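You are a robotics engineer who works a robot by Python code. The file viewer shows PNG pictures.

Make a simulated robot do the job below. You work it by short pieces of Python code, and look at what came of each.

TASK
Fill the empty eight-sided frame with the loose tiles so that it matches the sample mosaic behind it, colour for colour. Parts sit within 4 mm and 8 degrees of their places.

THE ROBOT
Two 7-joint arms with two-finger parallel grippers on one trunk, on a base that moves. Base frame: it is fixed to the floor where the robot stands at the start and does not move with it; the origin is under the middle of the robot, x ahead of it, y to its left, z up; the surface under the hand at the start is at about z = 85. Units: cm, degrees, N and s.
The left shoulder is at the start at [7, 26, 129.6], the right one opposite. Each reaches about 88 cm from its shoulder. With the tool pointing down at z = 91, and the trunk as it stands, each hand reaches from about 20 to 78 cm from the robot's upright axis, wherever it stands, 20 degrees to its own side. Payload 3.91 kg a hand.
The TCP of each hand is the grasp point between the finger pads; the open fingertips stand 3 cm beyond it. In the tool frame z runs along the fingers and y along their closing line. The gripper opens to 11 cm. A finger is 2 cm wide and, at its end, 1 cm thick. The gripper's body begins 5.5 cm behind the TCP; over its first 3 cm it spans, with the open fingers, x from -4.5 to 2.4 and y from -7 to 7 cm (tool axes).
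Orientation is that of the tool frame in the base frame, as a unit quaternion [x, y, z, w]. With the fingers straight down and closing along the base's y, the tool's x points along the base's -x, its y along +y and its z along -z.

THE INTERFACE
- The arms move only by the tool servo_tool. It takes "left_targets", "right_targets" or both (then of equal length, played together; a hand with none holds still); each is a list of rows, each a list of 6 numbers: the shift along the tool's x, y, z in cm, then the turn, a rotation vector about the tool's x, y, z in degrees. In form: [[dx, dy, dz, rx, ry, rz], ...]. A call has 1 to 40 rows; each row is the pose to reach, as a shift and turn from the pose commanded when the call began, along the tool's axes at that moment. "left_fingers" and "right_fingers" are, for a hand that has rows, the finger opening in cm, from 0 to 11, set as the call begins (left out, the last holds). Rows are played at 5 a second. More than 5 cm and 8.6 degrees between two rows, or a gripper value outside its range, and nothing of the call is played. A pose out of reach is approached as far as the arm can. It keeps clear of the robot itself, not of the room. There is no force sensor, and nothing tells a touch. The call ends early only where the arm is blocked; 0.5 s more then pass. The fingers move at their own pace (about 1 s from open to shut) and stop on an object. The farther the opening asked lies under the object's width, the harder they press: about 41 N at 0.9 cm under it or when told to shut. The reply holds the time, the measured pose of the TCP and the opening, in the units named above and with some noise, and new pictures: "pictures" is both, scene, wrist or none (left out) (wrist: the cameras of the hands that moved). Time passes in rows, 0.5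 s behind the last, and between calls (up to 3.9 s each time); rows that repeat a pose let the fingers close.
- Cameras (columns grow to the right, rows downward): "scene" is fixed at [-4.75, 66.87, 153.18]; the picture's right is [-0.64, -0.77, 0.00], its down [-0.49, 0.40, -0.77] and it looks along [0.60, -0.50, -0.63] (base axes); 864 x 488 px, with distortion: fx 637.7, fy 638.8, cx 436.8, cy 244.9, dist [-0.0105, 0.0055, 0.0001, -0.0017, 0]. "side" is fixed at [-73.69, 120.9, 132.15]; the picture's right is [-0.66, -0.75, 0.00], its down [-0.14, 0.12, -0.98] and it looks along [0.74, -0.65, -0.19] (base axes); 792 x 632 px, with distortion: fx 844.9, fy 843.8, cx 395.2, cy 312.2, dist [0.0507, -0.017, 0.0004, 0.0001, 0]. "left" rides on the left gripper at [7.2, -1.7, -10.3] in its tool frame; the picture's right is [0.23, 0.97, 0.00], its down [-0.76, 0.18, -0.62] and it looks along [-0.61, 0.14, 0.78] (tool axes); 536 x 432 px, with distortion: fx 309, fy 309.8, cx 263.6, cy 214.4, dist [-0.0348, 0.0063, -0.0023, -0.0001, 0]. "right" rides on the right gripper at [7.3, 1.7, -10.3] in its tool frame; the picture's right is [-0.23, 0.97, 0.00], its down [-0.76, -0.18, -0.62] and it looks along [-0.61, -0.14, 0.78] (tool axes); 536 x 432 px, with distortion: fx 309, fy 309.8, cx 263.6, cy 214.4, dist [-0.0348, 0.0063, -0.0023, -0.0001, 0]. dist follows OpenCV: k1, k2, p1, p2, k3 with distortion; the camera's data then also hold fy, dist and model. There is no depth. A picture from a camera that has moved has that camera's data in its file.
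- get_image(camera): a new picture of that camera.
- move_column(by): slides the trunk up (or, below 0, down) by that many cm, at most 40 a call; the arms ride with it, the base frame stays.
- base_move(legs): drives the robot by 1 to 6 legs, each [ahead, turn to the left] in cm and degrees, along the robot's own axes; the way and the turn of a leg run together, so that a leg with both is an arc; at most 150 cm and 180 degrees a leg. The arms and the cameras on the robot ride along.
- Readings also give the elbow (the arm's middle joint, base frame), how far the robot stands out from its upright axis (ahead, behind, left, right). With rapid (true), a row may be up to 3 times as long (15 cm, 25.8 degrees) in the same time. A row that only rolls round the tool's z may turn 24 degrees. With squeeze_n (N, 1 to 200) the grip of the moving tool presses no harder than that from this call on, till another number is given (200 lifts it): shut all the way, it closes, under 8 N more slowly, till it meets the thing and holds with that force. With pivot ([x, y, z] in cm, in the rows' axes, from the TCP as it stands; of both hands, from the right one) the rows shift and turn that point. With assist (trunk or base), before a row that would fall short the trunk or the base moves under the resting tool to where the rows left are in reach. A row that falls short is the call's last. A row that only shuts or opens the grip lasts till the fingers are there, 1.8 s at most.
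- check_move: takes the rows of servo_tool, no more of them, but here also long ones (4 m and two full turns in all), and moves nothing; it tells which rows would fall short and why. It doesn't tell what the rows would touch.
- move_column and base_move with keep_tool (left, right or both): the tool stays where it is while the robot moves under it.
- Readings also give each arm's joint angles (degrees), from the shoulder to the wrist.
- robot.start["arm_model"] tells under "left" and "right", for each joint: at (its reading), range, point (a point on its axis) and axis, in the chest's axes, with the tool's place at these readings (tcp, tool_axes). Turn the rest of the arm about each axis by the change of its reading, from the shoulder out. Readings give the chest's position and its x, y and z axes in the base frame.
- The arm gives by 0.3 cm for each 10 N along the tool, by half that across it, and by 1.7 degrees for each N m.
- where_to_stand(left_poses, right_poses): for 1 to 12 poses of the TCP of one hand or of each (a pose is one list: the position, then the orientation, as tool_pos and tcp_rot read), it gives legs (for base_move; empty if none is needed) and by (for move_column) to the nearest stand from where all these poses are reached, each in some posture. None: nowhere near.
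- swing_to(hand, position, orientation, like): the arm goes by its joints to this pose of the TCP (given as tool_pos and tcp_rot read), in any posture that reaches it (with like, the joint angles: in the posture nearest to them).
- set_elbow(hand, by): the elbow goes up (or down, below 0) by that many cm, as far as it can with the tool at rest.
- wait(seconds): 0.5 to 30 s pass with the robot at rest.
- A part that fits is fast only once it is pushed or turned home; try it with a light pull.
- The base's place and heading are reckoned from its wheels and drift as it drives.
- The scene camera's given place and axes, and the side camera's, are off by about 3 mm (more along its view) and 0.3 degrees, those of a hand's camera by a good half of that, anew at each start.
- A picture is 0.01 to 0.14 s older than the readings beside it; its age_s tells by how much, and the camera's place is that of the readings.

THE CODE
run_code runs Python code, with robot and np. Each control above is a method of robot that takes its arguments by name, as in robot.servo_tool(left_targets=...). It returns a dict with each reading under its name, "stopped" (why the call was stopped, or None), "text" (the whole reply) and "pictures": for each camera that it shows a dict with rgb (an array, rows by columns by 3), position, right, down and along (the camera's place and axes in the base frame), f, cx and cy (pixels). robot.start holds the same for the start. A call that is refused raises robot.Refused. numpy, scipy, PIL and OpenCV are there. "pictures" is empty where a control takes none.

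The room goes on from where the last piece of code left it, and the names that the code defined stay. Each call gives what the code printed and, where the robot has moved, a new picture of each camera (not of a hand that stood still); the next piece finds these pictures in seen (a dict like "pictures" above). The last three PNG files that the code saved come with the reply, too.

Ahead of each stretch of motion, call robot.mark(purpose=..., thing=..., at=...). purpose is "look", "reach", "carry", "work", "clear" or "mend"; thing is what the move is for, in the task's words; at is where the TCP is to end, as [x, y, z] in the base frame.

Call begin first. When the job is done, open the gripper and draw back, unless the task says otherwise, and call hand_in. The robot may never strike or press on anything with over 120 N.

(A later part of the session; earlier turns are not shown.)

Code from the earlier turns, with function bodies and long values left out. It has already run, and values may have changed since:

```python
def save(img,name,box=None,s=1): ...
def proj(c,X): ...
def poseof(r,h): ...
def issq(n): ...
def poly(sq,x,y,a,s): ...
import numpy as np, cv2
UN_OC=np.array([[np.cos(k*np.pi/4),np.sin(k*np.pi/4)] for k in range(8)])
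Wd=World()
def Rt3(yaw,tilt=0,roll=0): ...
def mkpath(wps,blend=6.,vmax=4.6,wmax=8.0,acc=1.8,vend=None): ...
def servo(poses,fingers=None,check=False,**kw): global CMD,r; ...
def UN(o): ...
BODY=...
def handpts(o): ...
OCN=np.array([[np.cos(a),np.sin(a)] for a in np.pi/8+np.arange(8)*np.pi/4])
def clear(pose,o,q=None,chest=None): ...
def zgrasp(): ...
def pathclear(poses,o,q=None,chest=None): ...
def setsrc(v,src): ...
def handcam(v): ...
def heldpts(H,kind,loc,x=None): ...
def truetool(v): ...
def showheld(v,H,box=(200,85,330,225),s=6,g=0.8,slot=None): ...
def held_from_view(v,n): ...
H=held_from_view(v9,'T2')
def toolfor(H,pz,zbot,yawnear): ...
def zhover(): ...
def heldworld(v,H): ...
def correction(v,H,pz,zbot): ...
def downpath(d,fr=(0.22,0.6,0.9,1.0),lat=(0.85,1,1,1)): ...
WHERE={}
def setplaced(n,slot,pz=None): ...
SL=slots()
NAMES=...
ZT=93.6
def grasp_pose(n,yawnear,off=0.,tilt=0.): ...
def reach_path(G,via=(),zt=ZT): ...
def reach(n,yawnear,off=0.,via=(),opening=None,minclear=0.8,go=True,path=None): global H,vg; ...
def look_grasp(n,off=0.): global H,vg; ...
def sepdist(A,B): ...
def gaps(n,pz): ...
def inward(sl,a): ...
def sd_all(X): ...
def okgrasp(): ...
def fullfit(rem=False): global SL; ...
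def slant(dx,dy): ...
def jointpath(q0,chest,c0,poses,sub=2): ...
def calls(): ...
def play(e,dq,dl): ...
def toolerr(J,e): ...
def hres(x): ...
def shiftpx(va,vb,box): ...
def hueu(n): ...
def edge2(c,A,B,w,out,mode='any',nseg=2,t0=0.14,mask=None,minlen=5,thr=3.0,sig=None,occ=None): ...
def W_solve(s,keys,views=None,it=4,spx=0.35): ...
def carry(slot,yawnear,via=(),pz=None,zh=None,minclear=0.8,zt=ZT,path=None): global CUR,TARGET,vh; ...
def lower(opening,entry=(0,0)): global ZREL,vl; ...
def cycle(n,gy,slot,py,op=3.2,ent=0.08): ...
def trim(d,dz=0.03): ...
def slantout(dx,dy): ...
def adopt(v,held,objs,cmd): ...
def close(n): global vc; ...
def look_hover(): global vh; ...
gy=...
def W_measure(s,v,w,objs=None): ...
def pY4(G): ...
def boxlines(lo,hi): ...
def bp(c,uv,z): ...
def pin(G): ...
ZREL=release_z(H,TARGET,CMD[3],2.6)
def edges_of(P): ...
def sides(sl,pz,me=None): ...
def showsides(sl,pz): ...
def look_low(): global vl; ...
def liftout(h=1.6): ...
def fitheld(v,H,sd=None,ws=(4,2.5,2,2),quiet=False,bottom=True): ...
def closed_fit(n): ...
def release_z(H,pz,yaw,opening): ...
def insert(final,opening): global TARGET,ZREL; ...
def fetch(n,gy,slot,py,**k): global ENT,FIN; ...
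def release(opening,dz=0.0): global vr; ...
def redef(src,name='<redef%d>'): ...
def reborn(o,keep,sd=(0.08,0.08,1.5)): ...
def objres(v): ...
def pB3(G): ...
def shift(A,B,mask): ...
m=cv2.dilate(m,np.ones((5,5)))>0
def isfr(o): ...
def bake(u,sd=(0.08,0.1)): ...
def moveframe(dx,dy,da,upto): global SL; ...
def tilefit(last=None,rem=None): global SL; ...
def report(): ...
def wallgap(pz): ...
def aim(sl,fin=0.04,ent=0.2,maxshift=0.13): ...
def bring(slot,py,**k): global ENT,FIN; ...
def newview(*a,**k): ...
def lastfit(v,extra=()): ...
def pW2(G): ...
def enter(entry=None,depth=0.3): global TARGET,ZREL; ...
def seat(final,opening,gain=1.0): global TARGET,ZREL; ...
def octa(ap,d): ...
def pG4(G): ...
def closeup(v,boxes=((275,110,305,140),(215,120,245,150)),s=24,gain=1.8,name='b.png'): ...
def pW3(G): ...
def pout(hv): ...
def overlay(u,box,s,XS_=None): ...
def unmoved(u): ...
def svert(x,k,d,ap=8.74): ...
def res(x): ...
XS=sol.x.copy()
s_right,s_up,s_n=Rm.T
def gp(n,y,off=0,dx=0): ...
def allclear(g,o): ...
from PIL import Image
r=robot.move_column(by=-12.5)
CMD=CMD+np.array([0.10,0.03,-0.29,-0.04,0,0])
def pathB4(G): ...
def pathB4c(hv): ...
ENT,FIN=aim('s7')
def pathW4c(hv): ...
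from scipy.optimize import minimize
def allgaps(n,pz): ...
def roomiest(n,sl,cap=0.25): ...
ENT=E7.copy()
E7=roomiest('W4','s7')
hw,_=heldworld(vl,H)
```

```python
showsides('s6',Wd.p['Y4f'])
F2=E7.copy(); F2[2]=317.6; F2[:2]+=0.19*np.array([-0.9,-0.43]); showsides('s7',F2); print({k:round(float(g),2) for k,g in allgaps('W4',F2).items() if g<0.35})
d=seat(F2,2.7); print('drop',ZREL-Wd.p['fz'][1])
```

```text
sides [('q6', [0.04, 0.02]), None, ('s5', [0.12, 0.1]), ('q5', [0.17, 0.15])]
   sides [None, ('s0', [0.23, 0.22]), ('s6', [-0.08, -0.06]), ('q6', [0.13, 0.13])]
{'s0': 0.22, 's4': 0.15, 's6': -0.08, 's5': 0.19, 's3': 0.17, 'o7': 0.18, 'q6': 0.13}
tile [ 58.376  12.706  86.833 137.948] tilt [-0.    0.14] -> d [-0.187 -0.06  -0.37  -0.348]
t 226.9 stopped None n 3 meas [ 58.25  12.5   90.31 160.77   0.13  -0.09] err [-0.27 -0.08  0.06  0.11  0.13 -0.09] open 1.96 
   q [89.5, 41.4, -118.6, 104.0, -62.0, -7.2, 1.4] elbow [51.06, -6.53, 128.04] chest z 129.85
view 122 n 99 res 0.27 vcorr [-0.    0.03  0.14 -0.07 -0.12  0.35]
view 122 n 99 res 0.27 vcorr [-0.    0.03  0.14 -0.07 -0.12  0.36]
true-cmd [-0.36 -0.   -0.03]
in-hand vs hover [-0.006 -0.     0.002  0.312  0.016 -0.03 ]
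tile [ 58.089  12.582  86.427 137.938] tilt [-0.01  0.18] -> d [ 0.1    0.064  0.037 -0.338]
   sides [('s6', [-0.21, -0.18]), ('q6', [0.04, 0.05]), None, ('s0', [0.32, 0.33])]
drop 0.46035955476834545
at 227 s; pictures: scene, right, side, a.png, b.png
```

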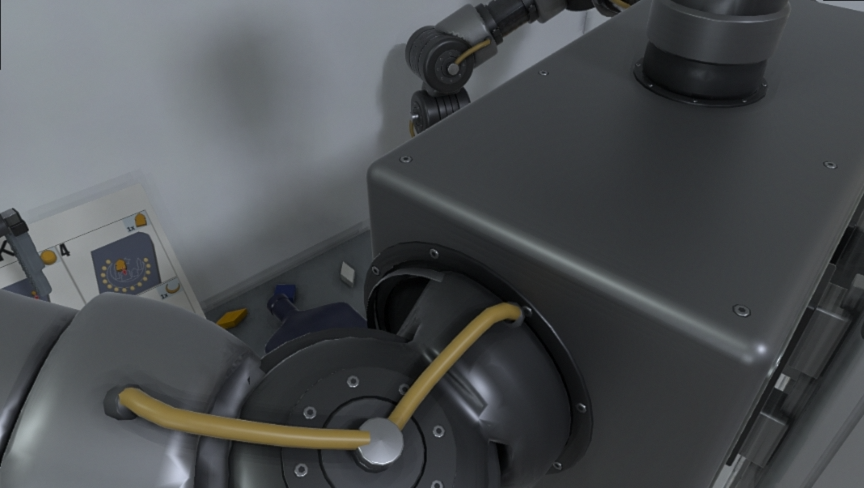

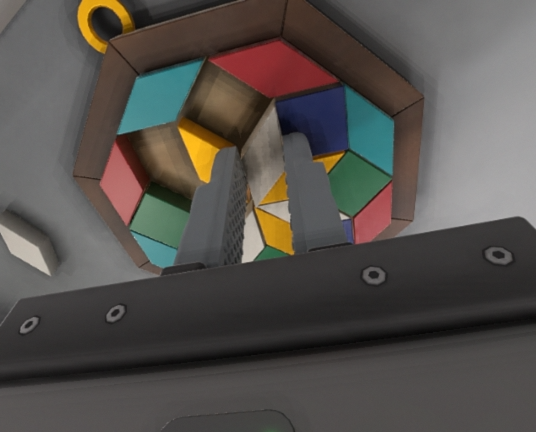

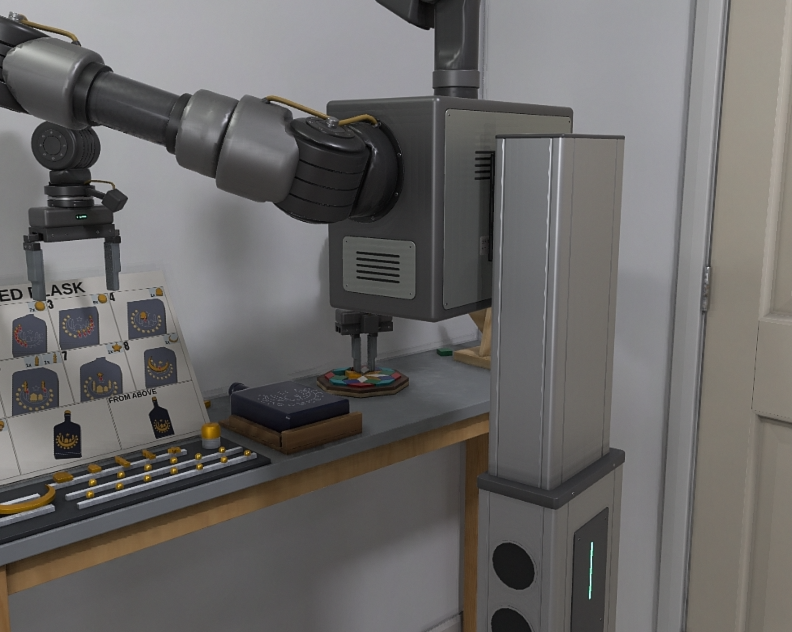

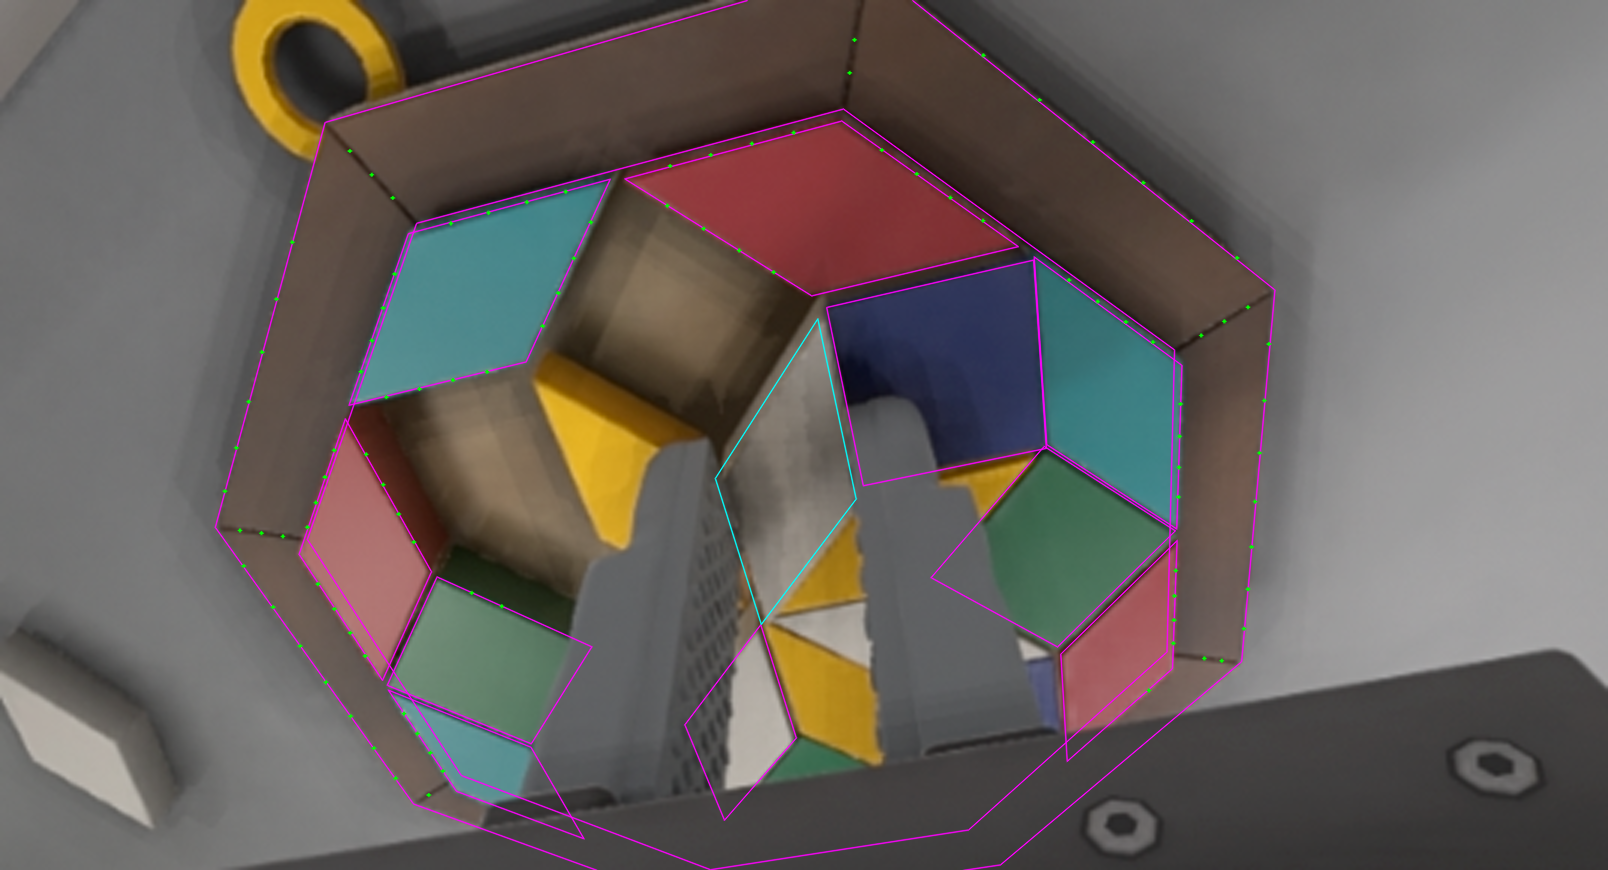

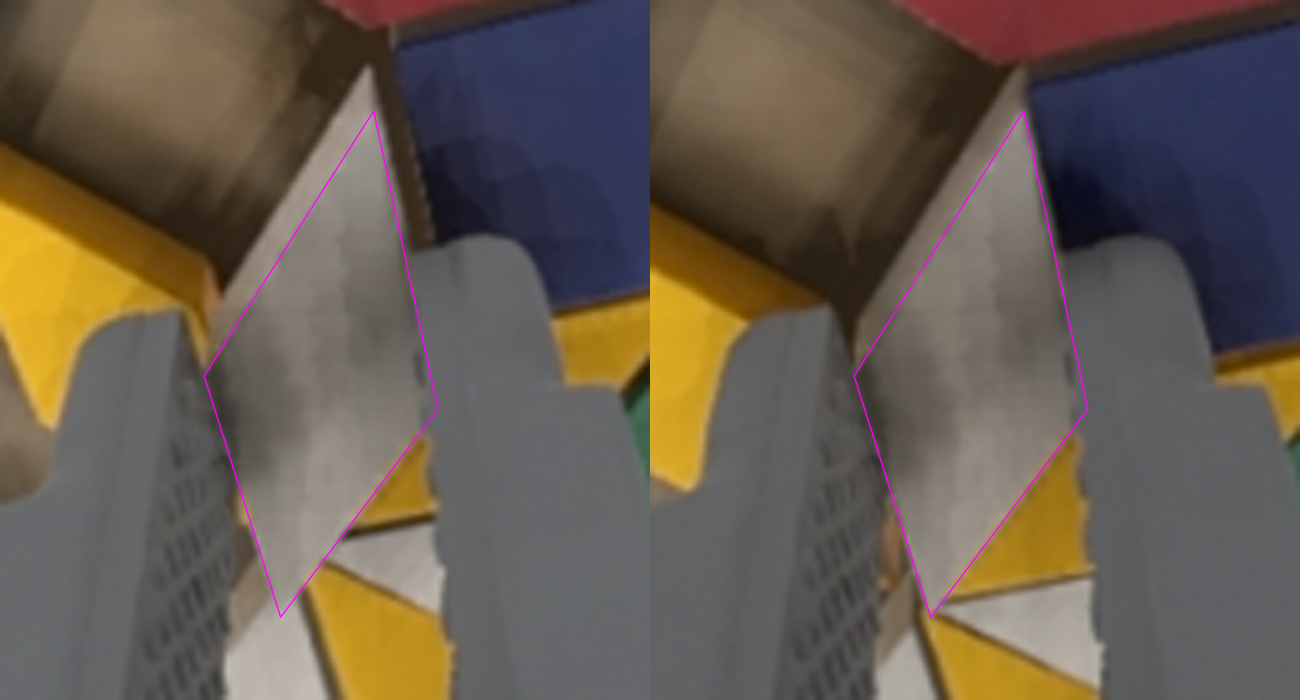

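```python
y4=Wd.p['Y4f'].copy(); y4[:2]+=0.19*np.array([-0.9,-0.43])
reborn('Y4f',vl['id']); Wd.set('Y4f',y4,[0.05,0.05,1.0])
release(2.7,dz=0.03)
for s_ in ('q7',): print(s_,end=''); showsides(s_,SL[s_][1])
print(Wd.p['G3'])
for yaw in (-24,66,-114,156):
  for off in (0,-0.3,0.3):
    for dx in (0,0.4,-0.4):
        g=gp('G3',yaw,off,dx); print(yaw,off,dx,g[:4].round(1),allclear(g,2.91+1.15+2*abs(off)))
```

```text
t 227.7 stopped None n 1 meas [ 58.32  12.55  90.23 160.66   0.02  -0.11] err [-0.2  -0.03 -0.05 -0.    0.02 -0.11] open 2.68 
   q [89.6, 41.4, -118.5, 104.0, -62.0, -7.1, 1.4] elbow [51.06, -6.53, 128.04] chest z 129.85
view 123 n 97 res 0.27 vcorr [ 0.06  0.13  0.02 -0.07 -0.05  0.26]
view 123 n 104 res 0.27 vcorr [ 0.06  0.12  0.02 -0.08 -0.05  0.28]
placed W4f s7 moved at release [0.023 0.011 0.508] off slot [-0.113 -0.114  0.687]
   sides [None, ('s0', [0.3, 0.33]), ('s6', [-0.01, 0.04]), ('q6', [0.05, 0.09])]
q7   sides [('s0', [0.16, 0.15]), ('s7', [0.26, 0.23]), ('o7', [0.08, 0.07]), ('o0', [0.12, 0.12])]
[ 64.23 -16.66 -24.49]
-24 0 0 [ 64.2 -16.7  88.9 -24.5] {'sample': -0.69}
-24 0 0.4 [ 63.9 -16.5  88.9 -24.5] {'sample': -0.79, 'easel': 2.3}
-24 0 -0.4 [ 64.6 -16.8  88.9 -24.5] {'backwall': 2.49, 'sample': -0.5}
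-24 -0.3 0 [ 64.1 -16.9  88.9 -24.5] {'sample': -0.76, 'easel': 2.42}
-24 -0.3 0.4 [ 63.7 -16.8  88.9 -24.5] {'sample': -0.79, 'easel': 2.05}
-24 -0.3 -0.4 [ 64.5 -17.1  88.9 -24.5] {'sample': -0.4}
-24 0.3 0 [ 64.4 -16.4  88.9 -24.5] {'sample': -0.72}
-24 0.3 0.4 [ 64.  -16.2  88.9 -24.5] {'sample': -0.67, 'easel': 2.3}
-24 0.3 -0.4 [ 64.7 -16.5  88.9 -24.5] {'backwall': 2.35, 'sample': -0.41}
66 0 0 [ 64.2 -16.7  88.9  65.5] {'backwall': 1.53, 'sample': 0.98, 'easel': 1.66}
66 0 0.4 [ 64.1 -17.   88.9  65.5] {'backwall': 1.7, 'sample': 0.59, 'easel': 1.5}
66 0 -0.4 [ 64.4 -16.3  88.9  65.5] {'backwall': 1.35, 'sample': 0.8, 'easel': 1.83}
66 -0.3 0 [ 64.5 -16.8  88.9  65.5] {'backwall': 1.26, 'sample': 0.99, 'easel': 1.66}
66 -0.3 0.4 [ 64.3 -17.1  88.9  65.5] {'backwall': 1.43, 'sample': 0.65, 'easel': 1.5}
66 -0.3 -0.4 [ 64.7 -16.4  88.9  65.5] {'backwall': 1.08, 'sample': 1.0, 'easel': 1.83}
66 0.3 0 [ 64.  -16.5  88.9  65.5] {'backwall': 1.8, 'sample': 0.86, 'easel': 1.12}
66 0.3 0.4 [ 63.8 -16.9  88.9  65.5] {'backwall': 1.97, 'sample': 0.6, 'easel': 0.95}
66 0.3 -0.4 [ 64.1 -16.2  88.9  65.5] {'backwall': 1.62, 'sample': 0.65, 'easel': 1.28}
-114 0 0 [  64.2  -16.7   88.9 -114.5] {'backwall': 0.14, 'sample': 0.08, 'easel': 1.66}
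-114 0 0.4 [  64.4  -16.3   88.9 -114.5] {'backwall': -0.03, 'sample': 0.35, 'easel': 1.83}
-114 0 -0.4 [  64.1  -17.    88.9 -114.5] {'backwall': 0.32, 'sample': -0.0, 'easel': 1.5}
-114 -0.3 0 [  64.   -16.5   88.9 -114.5] {'backwall': 0.41, 'sample': 0.02, 'easel': 1.12}
-114 -0.3 0.4 [  64.1  -16.2   88.9 -114.5] {'backwall': 0.24, 'sample': 0.25, 'easel': 1.28}
-114 -0.3 -0.4 [  63.8  -16.9   88.9 -114.5] {'backwall': 0.59, 'sample': -0.28, 'easel': 0.95}
-114 0.3 0 [  64.5  -16.8   88.9 -114.5] {'backwall': -0.13, 'sample': 0.36, 'easel': 1.66}
-114 0.3 0.4 [  64.7  -16.4   88.9 -114.5] {'backwall': -0.3, 'sample': 0.51, 'easel': 1.83}
-114 0.3 -0.4 [  64.3  -17.1   88.9 -114.5] {'backwall': 0.05, 'sample': 0.27, 'easel': 1.5}
156 0 0 [ 64.2 -16.7  88.9 155.5] {'backwall': -1.09, 'sample': -0.69}
156 0 0.4 [ 64.6 -16.8  88.9 155.5] {'backwall': -1.45, 'sample': -0.5}
156 0 -0.4 [ 63.9 -16.5  88.9 155.5] {'backwall': -0.73, 'sample': -0.79, 'easel': 2.3}
156 -0.3 0 [ 64.4 -16.4  88.9 155.5] {'backwall': -1.23, 'sample': -0.72}
156 -0.3 0.4 [ 64.7 -16.5  88.9 155.5] {'backwall': -1.58, 'sample': -0.41}
156 -0.3 -0.4 [ 64.  -16.2  88.9 155.5] {'backwall': -0.87, 'sample': -0.67, 'easel': 2.3}
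156 0.3 0 [ 64.1 -16.9  88.9 155.5] {'backwall': -0.96, 'sample': -0.76, 'easel': 2.42}
156 0.3 0.4 [ 64.5 -17.1  88.9 155.5] {'backwall': -1.32, 'sample': -0.4}
156 0.3 -0.4 [ 63.7 -16.8  88.9 155.5] {'backwall': -0.6, 'sample': -0.79, 'easel': 2.05}
at 228 s; pictures: scene, right, side, c.png
```

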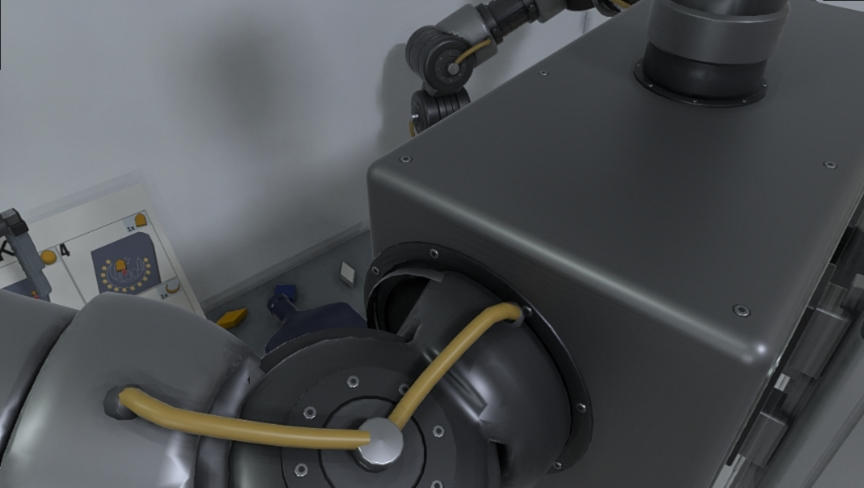

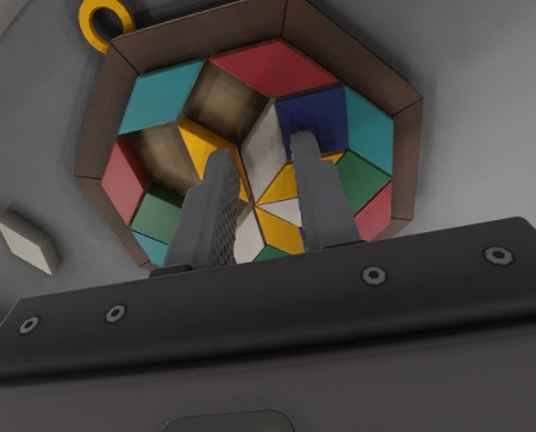

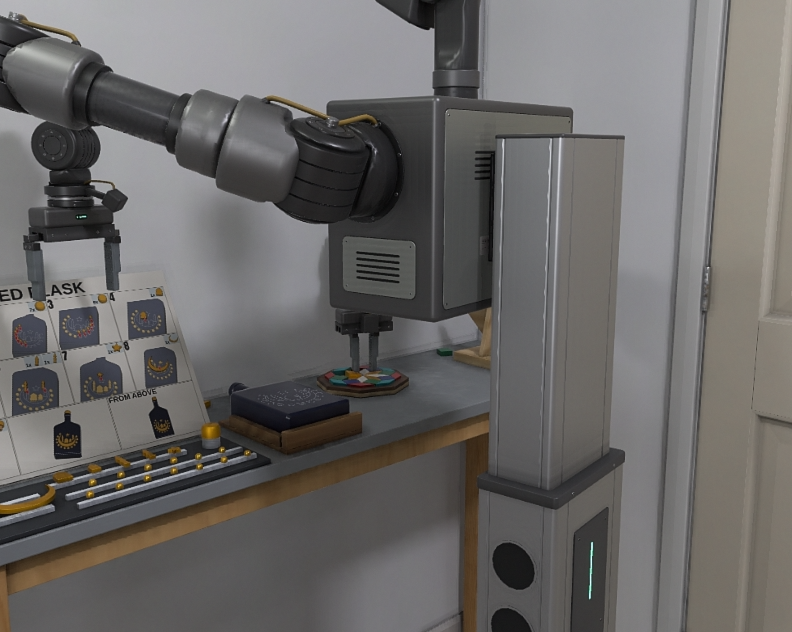

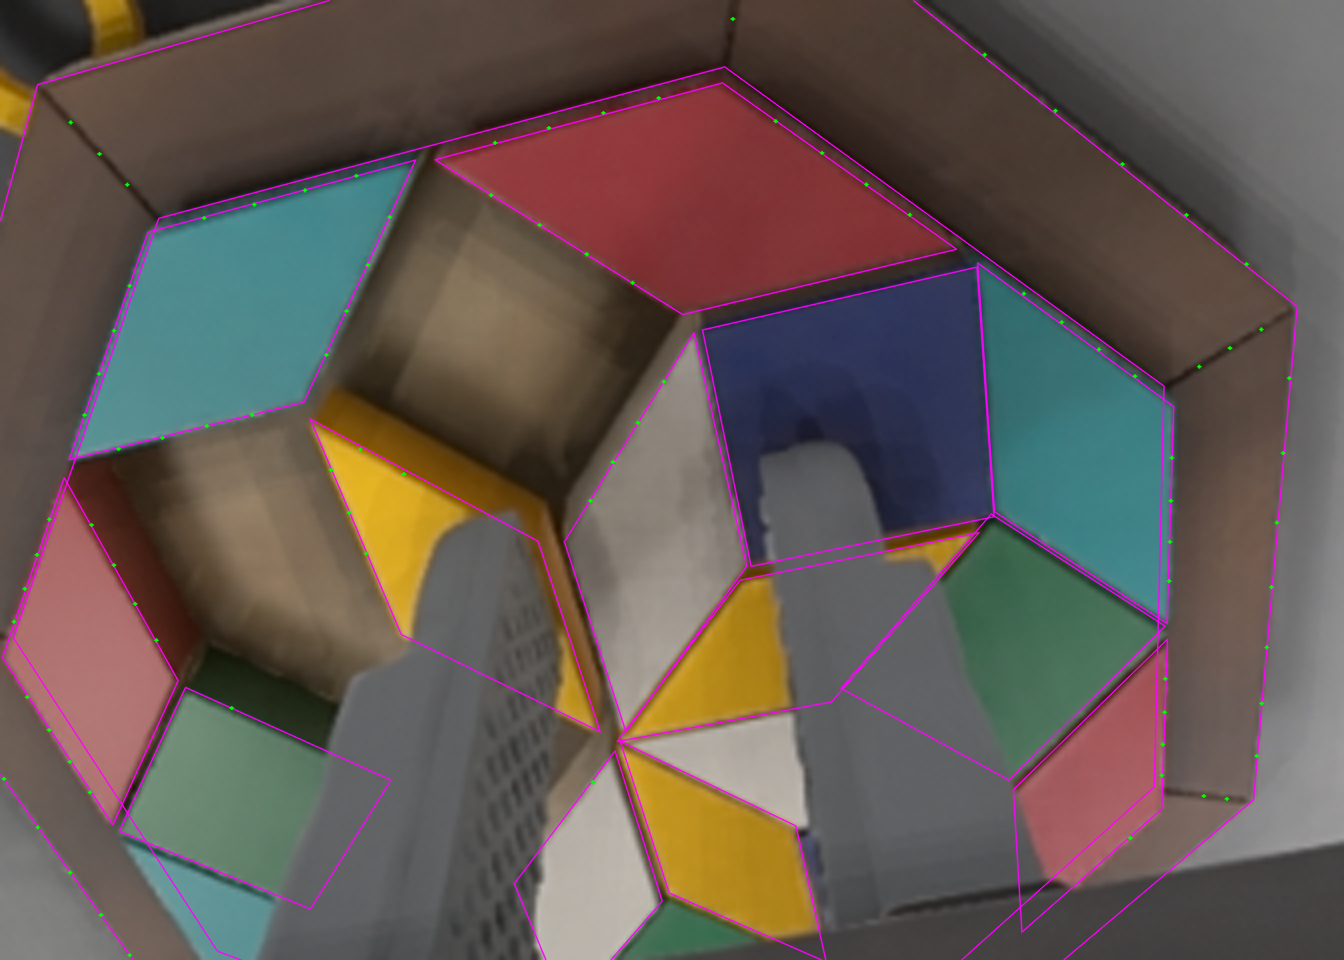

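```python
print(BODY.shape,BODY.min(0),BODY.max(0))
G=gp('G3',66,-0.15,-0.1)
for z in np.arange(108,88,-1.5):
    g=np.r_[G[:2],z,G[3:]]; P=handpts(4.3); X=P@Rt3(*g[3:]).T+g[:3]; D=sd_all(X)['sample']; i=D.argmin(); print(round(z,1),D[i].round(2),P[i].round(1),X[i].round(1))
```

```text
(788, 3) [ -4.5   -5.65 -15.5 ] [10.21  5.65 -5.5 ]
108.0 4.38 [1.  3.2 3. ] [ 61.1 -16.2 105. ]
106.5 3.69 [1.  3.2 3. ] [ 61.1 -16.2 103.5]
105.0 3.2 [1.  3.2 3. ] [ 61.1 -16.2 102. ]
103.5 2.84 [1.  3.2 3. ] [ 61.1 -16.2 100.5]
102.0 2.71 [1.2 3.6 0. ] [ 60.6 -16.2 102. ]
100.5 2.39 [1.2 3.6 0. ] [ 60.6 -16.2 100.5]
99.0 2.33 [ 1.2  3.6 -0.8] [ 60.6 -16.2  99.8]
97.5 1.56 [ 2.4  5.6 -5.5] [ 58.3 -16.4 103. ]
96.0 0.46 [ 2.4  5.6 -5.5] [ 58.3 -16.4 101.5]
94.5 0.46 [ 2.4  5.6 -7.1] [ 58.3 -16.4 101.6]
93.0 0.5 [ 2.4  5.6 -8.6] [ 58.3 -16.4 101.6]
91.5 0.53 [  2.4   5.6 -10.2] [ 58.3 -16.4 101.7]
90.0 0.79 [  2.4   4.9 -10.2] [ 59.  -16.7 100.2]
88.5 0.86 [ 7.3  3.1 -9.6] [ 58.6 -22.   98.1]
at 228 s; pictures: none, as the robot has not moved
```

```python
print(XS,s_right,s_up,s_n,OCN)
import matplotlib; matplotlib.use('Agg'); import matplotlib.pyplot as plt
fig,ax=plt.subplots(1,3,figsize=(16,6))
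ax[0].scatter(BODY[:,0],BODY[:,1],c=BODY[:,2],s=8); ax[0].set_aspect('equal'); ax[1].scatter(BODY[:,0],-BODY[:,2],c=BODY[:,1],s=8); ax[1].set_aspect('equal')
gx,gy,gz=np.meshgrid(np.arange(50,64,.25),np.arange(-28,-10,.25),np.arange(86,110,.5),indexing='ij'); X=np.c_[gx.ravel(),gy.ravel(),gz.ravel()]; D=sd_all(X); m=(D['sample']<0)|(D['easel']<0)
Xs=X[m]; Xs=Xs[np.argsort(Xs[:,2])]; ax[2].scatter(Xs[:,0],Xs[:,1],c=Xs[:,2],s=6,cmap='autumn')
g=G; Xh=handpts(4.3)@Rt3(*g[3:]).T+g[:3]; ax[2].scatter(Xh[:,0],Xh[:,1],c=Xh[:,2],s=4,cmap='winter'); ax[2].set_aspect('equal'); ax[2].axvline(71.9); ax[2].grid()
plt.savefig('a.png',dpi=90); plt.close()
```

```text
[ 51.18 -21.82  96.47   0.06  27.75  -0.48] [ 1.   -0.   -0.01] [0.01 0.47 0.88] [ 0.   -0.89  0.47] [[ 0.92  0.38]
 [ 0.38  0.92]
 [-0.38  0.92]
 [-0.92  0.38]
 [-0.92 -0.38]
 [-0.38 -0.92]
 [ 0.38 -0.92]
 [ 0.92 -0.38]]
Traceback (most recent call last):
  File "code163", line 2, in <module>
    import matplotlib; matplotlib.use('Agg'); import matplotlib.pyplot as plt
    ^^^^^^^^^^^^^^^^^
ModuleNotFoundError: No module named 'matplotlib'
at 228 s; pictures: none, as the robot has not moved
```

```python
import cv2
def plot2(sets,lim,s=40):
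    (x0,x1),(y0,y1)=lim; im=np.full((int((y1-y0)*s),int((x1-x0)*s),3),255,np.uint8)
    for x in range(int(np.ceil(x0)),int(x1)+1): cv2.line(im,(int((x-x0)*s),0),(int((x-x0)*s),im.shape[0]),(225,225,225),1); cv2.putText(im,str(x),(int((x-x0)*s)+2,12),0,0.35,(0,0,0))
    for y in range(int(np.ceil(y0)),int(y1)+1): cv2.line(im,(0,int((y1-y)*s)),(im.shape[1],int((y1-y)*s)),(225,225,225),1); cv2.putText(im,str(y),(2,int((y1-y)*s)-2),0,0.35,(0,0,0))
    for P,c,rr in sets:
        for x,y in P: cv2.circle(im,(int((x-x0)*s),int((y1-y)*s)),rr,c,-1)
    return im
gx,gy,gz=np.meshgrid(np.arange(54,64,.25),np.arange(-28,-10,.25),np.arange(86,110,.25),indexing='ij'); X=np.c_[gx.ravel(),gy.ravel(),gz.ravel()]; D=sd_all(X); Xs=X[(D['sample']<0)|(D['easel']<0)]
Xh=handpts(4.3)@Rt3(*G[3:]).T+G[:3]
top=plot2([(Xs[(Xs[:,2]>97)&(Xs[:,2]<99.5)][:,:2],(255,120,0),2),(Xs[(Xs[:,2]>94)&(Xs[:,2]<97)][:,:2],(255,200,100),2),(Xs[(Xs[:,2]>99.5)&(Xs[:,2]<102)][:,:2],(200,0,0),2),(Xh[:,:2],(0,0,255),2)],((53,73),(-28,-9)),36)
sd=plot2([(Xs[Xs[:,0]>57.5][:,1:],(255,120,0),2),(Xh[Xh[:,0]<61][:,1:],(0,0,255),2)],((-29,-9),(88,107)),36)
save(np.concatenate([top,sd],1),'a.png')
vs=robot.get_image(camera='side'); cs=vs['pictures']['side']
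pl,Rl=poseof(r,'left'); print(pl,Rl)
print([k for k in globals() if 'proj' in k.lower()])
```

```text
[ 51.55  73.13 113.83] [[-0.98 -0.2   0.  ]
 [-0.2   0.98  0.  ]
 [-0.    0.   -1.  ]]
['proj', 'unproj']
at 228 s; pictures: a.png
```

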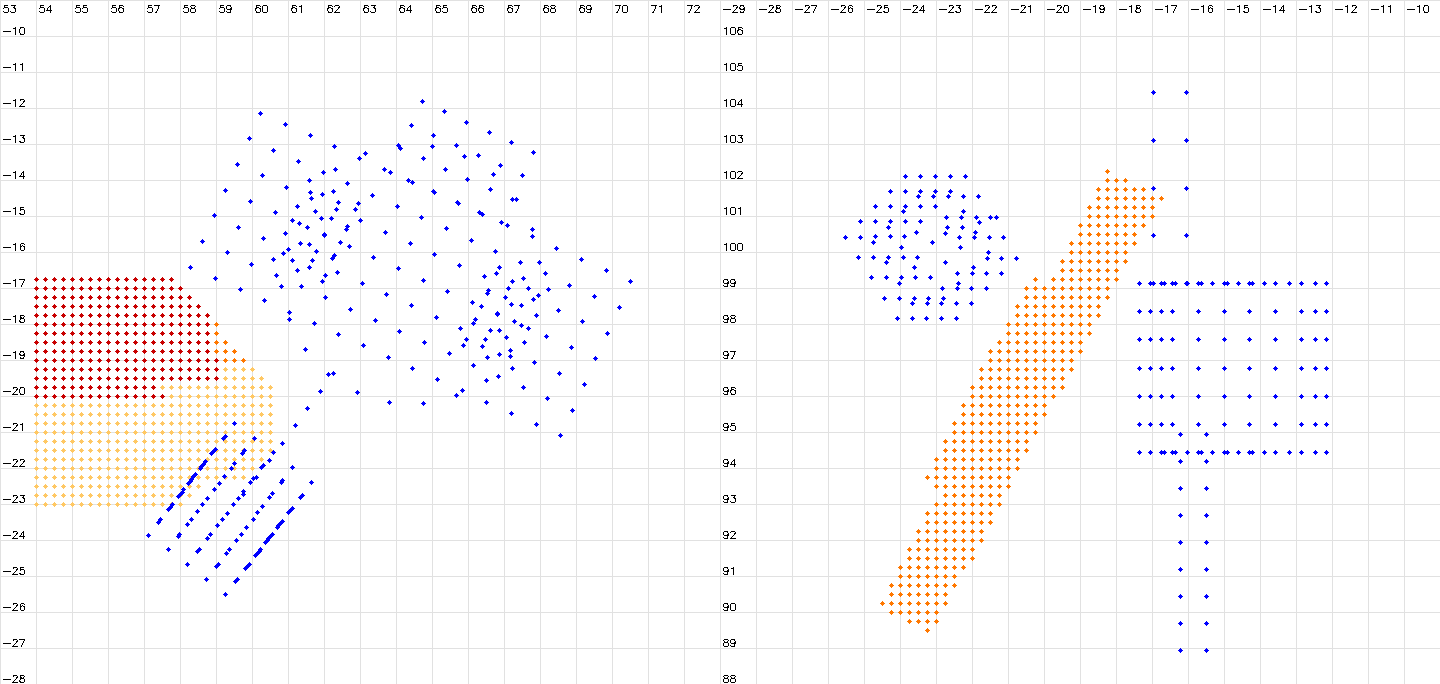

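```python
Pm=handpts(11.0)*[1,-1,1]; Xl=Pm@Rl.T+pl
cs['cam']='side'
uv=proj(cs,Xl); uv=uv[0] if isinstance(uv,tuple) else uv
x0,y0,x1,y1=0,150,160,310; s=6
im=cv2.resize(cs['rgb'][y0:y1,x0:x1],None,fx=s,fy=s,interpolation=cv2.INTER_CUBIC); im=np.clip(im.astype(float)*1.6,0,255).astype(np.uint8); im2=im.copy()
for u,v_ in uv: cv2.circle(im2,(int((u-x0+.5)*s),int((v_-y0+.5)*s)),1,(255,0,255),-1)
save(np.concatenate([im,im2],1),'a.png')
print([ (i,k) for i,k in enumerate(globals()) if k.startswith('S0') or 'start' in k.lower()])
st=robot.start['pictures']; print(st.keys())
Image.fromarray(st['scene']['rgb']).resize((1728,976),Image.LANCZOS).save('b.png')
```

```text
[]
dict_keys(['scene', 'right', 'left', 'side'])
at 228 s; pictures: a.png, b.png
```

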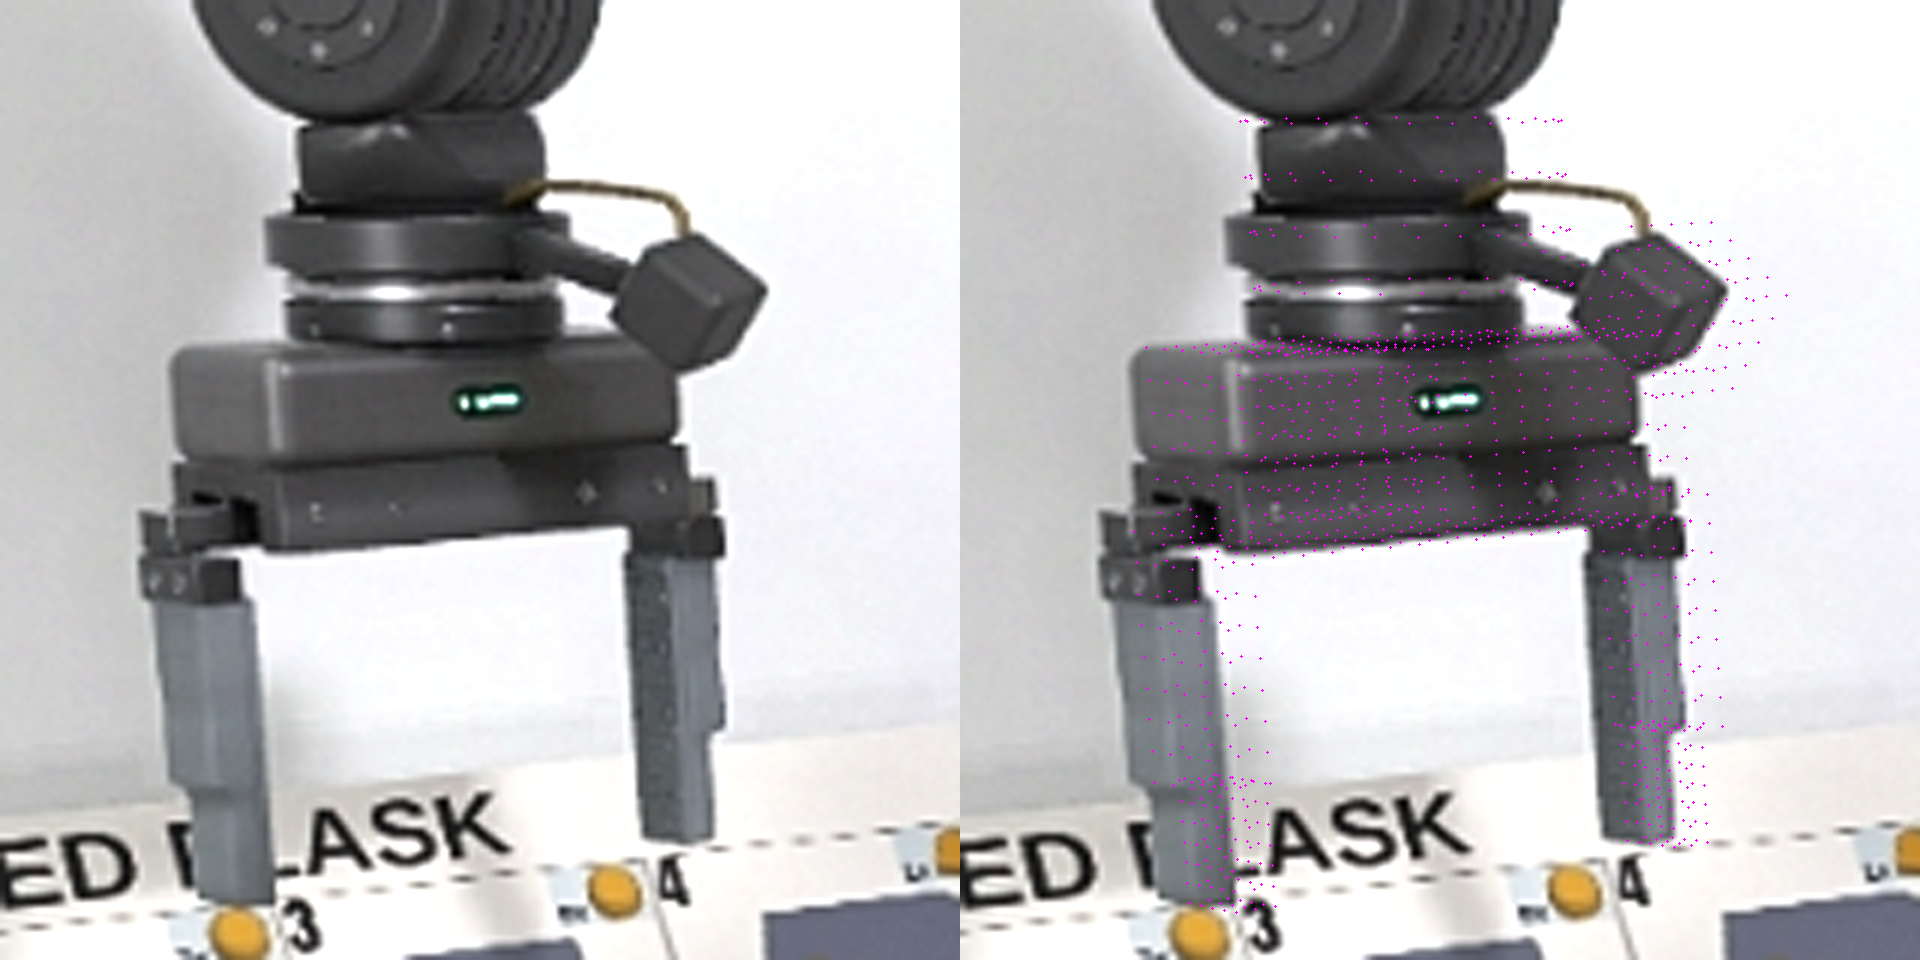

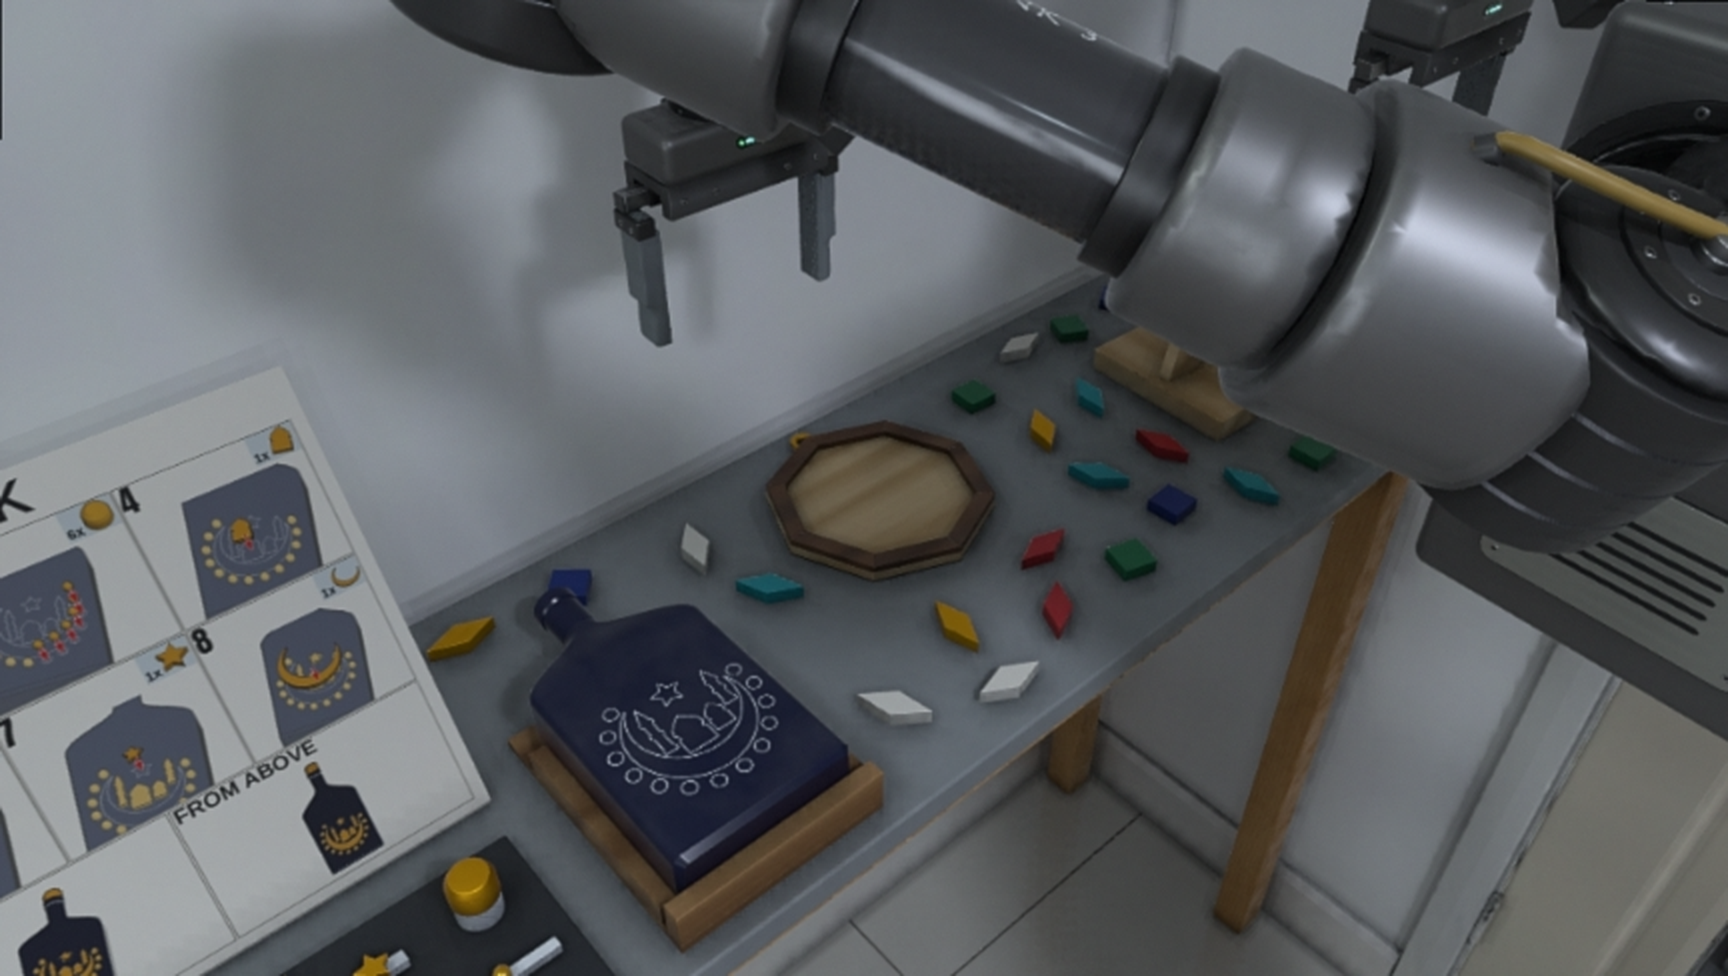

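```python
best=[]
for off in (0,-0.15,-0.3,-0.45):
    for dx in (-0.5,-0.35,-0.2,-0.05,0.1):
        g=gp('G3',66,off,dx); a=allclear(g,2.91+1.1+2*abs(off)); best.append((min(a.values()),off,dx,a))
for b in sorted(best,key=lambda b:-b[0])[:6]: print(b)
off,dx=-0.3,-0.2; O=2.91+1.1+0.6; G=gp('G3',66,off,dx); print(G)
for z in (89.9,91,92,93,94,95,96,97,98,99):
    res=[]
    for dy in np.arange(0,7,0.25):
        for ddx in (-0.2,0,0.2):
            a=allclear(G+[ddx,dy,z-G[2],0,0,0],O); res.append((min(a.get('sample',2.5),a.get('backwall',2.5)+0.4),round(dy,2),ddx,a))
    res.sort(key=lambda b:(-b[0],b[1])); print(z,res[0], ' straight:',allclear(G+[0,0.5*(z-89.3),z-G[2],0,0,0],O))
```

```text
(1.1, -0.3, -0.2, {'backwall': 1.17, 'sample': 1.1, 'easel': 1.77})
(1.06, -0.15, -0.05, {'backwall': 1.37, 'sample': 1.06, 'easel': 1.71})
(1.04, -0.3, -0.05, {'backwall': 1.23, 'sample': 1.04, 'easel': 1.71})
(1.03, 0, -0.05, {'backwall': 1.5, 'sample': 1.03, 'easel': 1.71})
(1.03, -0.45, -0.2, {'backwall': 1.03, 'sample': 1.16, 'easel': 1.77})
(1.02, -0.3, -0.35, {'backwall': 1.1, 'sample': 1.02, 'easel': 1.83})
[ 64.59 -16.6   88.93  65.51   0.     0.  ]
89.9 (1.3, np.float64(0.5), 0.2, {'backwall': 0.95, 'sample': 1.3, 'easel': 1.97})  straight: {'backwall': 1.16, 'sample': 1.17, 'easel': 1.77}
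91 (1.46, np.float64(1.0), 0, {'backwall': 1.14, 'sample': 1.46, 'easel': 1.94})  straight: {'backwall': 1.14, 'sample': 1.33, 'easel': 1.94}
92 (1.62, np.float64(1.25), -0.2, {'backwall': 1.33, 'sample': 1.62, 'easel': 2.39})  straight: {'backwall': 1.13, 'sample': 1.75}
93 (1.7200000000000002, np.float64(1.5), -0.2, {'backwall': 1.32, 'sample': 1.79})  straight: {'backwall': 1.11, 'sample': 1.91}
94 (1.7200000000000002, np.float64(1.5), -0.2, {'backwall': 1.32, 'sample': 1.84})  straight: {'backwall': 1.1, 'sample': 2.08}
95 (1.7200000000000002, np.float64(1.5), -0.2, {'backwall': 1.32, 'sample': 1.83})  straight: {'backwall': 1.08, 'sample': 2.42}
96 (1.7200000000000002, np.float64(1.5), -0.2, {'backwall': 1.32, 'sample': 1.8})  straight: {'backwall': 1.07}
97 (1.74, np.float64(1.0), -0.2, {'backwall': 1.34, 'sample': 1.74})  straight: {'backwall': 1.05}
98 (1.77, np.float64(0.0), -0.2, {'backwall': 1.37, 'sample': 1.97})  straight: {'backwall': 1.04}
99 (1.77, np.float64(0.0), -0.2, {'backwall': 1.37, 'sample': 2.27})  straight: {'backwall': 1.02}
at 228 s; pictures: none, as the robot has not moved
```

```python
off,dx=-0.15,-0.1; O=2.91+1.1+0.3; G=gp('G3',66,off,dx); print(G,allclear(G,O))
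BIAS=np.array([-0.10,0.06,0.04,0.05,0,0])
P2=G+[-0.1,2.0,4.2,0,0,0]-BIAS; P3=G+[-0.3,4.3,8.3,0,0,0]
p=mkpath([CMD,np.r_[CMD[:2],ZT+0.5,CMD[3:]],[60.8,0,96.5,100,0,0],P3,P2],blend=[2.6,6,2.5],acc=1.7,vend=0.9)
c_,mg,Q=pathclear(p,O)
print([(pp[:4].round(1).tolist(),round(float(clear(pp,O)[0]),1),clear(pp,O)[1]) for pp in p])
assert c_>1.2 and mg>1.5
robot.mark(purpose='reach',thing=NAMES['G'],at=G[:3].round(1).tolist())
servo(p,fingers=O,check=True); assert r['stopped'] is None
v=newview(); lastfit(v); print(Wd.p['G3']); pt,RH=truetool(v); print('true-cmd',pt-CMD[:3])
def octs(a,n): 
    an=np.radians(np.arange(8)*45); Rr=a/np.cos(np.radians(22.5)); 
    return XS[:3]+np.outer(Rr*np.cos(an),s_right)+np.outer(Rr*np.sin(an),s_up)+n*s_n
im=cv2.resize(v['rgb'],None,fx=2,fy=2,interpolation=cv2.INTER_CUBIC); im=np.clip(im*1.3,0,255).astype(np.uint8)
for a,n,c in((8.85,-0.45,(255,0,255)),(8.85,-2.15,(0,255,255))):
    V=octs(a,n); L=np.concatenate([np.linspace(V[i],V[(i+1)%8],30) for i in range(8)])
    for u,w in proj(v,L):
        if -10<u<560 and -10<w<450: cv2.circle(im,(int(u*2+.5),int(w*2+.5)),2,c,-1)
save(im,'a.png')
```

```text
[ 64.41 -16.63  88.93  65.51   0.     0.  ] {'backwall': 1.35, 'sample': 1.08, 'easel': 1.73}
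rows 18 clear 1.3 backwall @17 margins [ 73.  65.  29.  37.  12. 107. 121.] ikerr 0.00 qend [  91.   63. -117.   73.  -66.    8.   47.]
[([58.5, 12.6, 91.1, 160.7], 3.3, 'backwall'), ([58.6, 12.3, 93.5, 159.5], 3.4, 'backwall'), ([58.8, 10.9, 94.4, 152.8], 3.8, 'backwall'), ([59.1, 9.4, 94.7, 145.2], 4.4, 'backwall'), ([59.4, 7.8, 95.0, 137.6], 5.1, 'backwall'), ([59.7, 6.2, 95.3, 130.0], 5.6, 'backwall'), ([60.0, 4.7, 95.6, 122.4], 5.2, 'backwall'), ([60.2, 3.1, 95.9, 114.9], 4.9, 'backwall'), ([60.5, 1.5, 96.2, 107.3], 4.7, 'backwall'), ([61.0, -0.5, 96.5, 99.7], 4.5, 'backwall'), ([61.6, -2.8, 96.7, 92.1], 4.2, 'backwall'), ([62.3, -5.5, 96.8, 84.5], 3.3, 'backwall'), ([63.0, -8.2, 97.0, 77.0], 2.5, 'backwall'), ([63.6, -10.5, 97.1, 70.6], 1.9, 'backwall'), ([64.1, -12.6, 96.3, 66.0], 1.5, 'backwall'), ([64.3, -13.8, 94.6, 65.5], 1.4, 'backwall'), ([64.4, -14.5, 93.5, 65.5], 1.3, 'backwall'), ([64.4, -14.7, 93.1, 65.5], 1.3, 'backwall')]
t 231.8 stopped None n 18 meas [ 64.33 -14.68  93.06  65.82  -0.16  -0.03] err [-0.08  0.01 -0.03  0.37 -0.16 -0.03] open 4.27 
   q [90.5, 63.1, -115.4, 73.0, -65.9, 7.4, 46.9] elbow [42.98, -18.16, 128.53] chest z 129.81
view 124 n 20 res 0.66 vcorr [-0.    0.08 -0.04 -0.1   0.01  0.  ]
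[ 64.23 -16.66 -24.54]
true-cmd [-0.05  0.05  0.07]
at 232 s; pictures: scene, right, side, a.png
```

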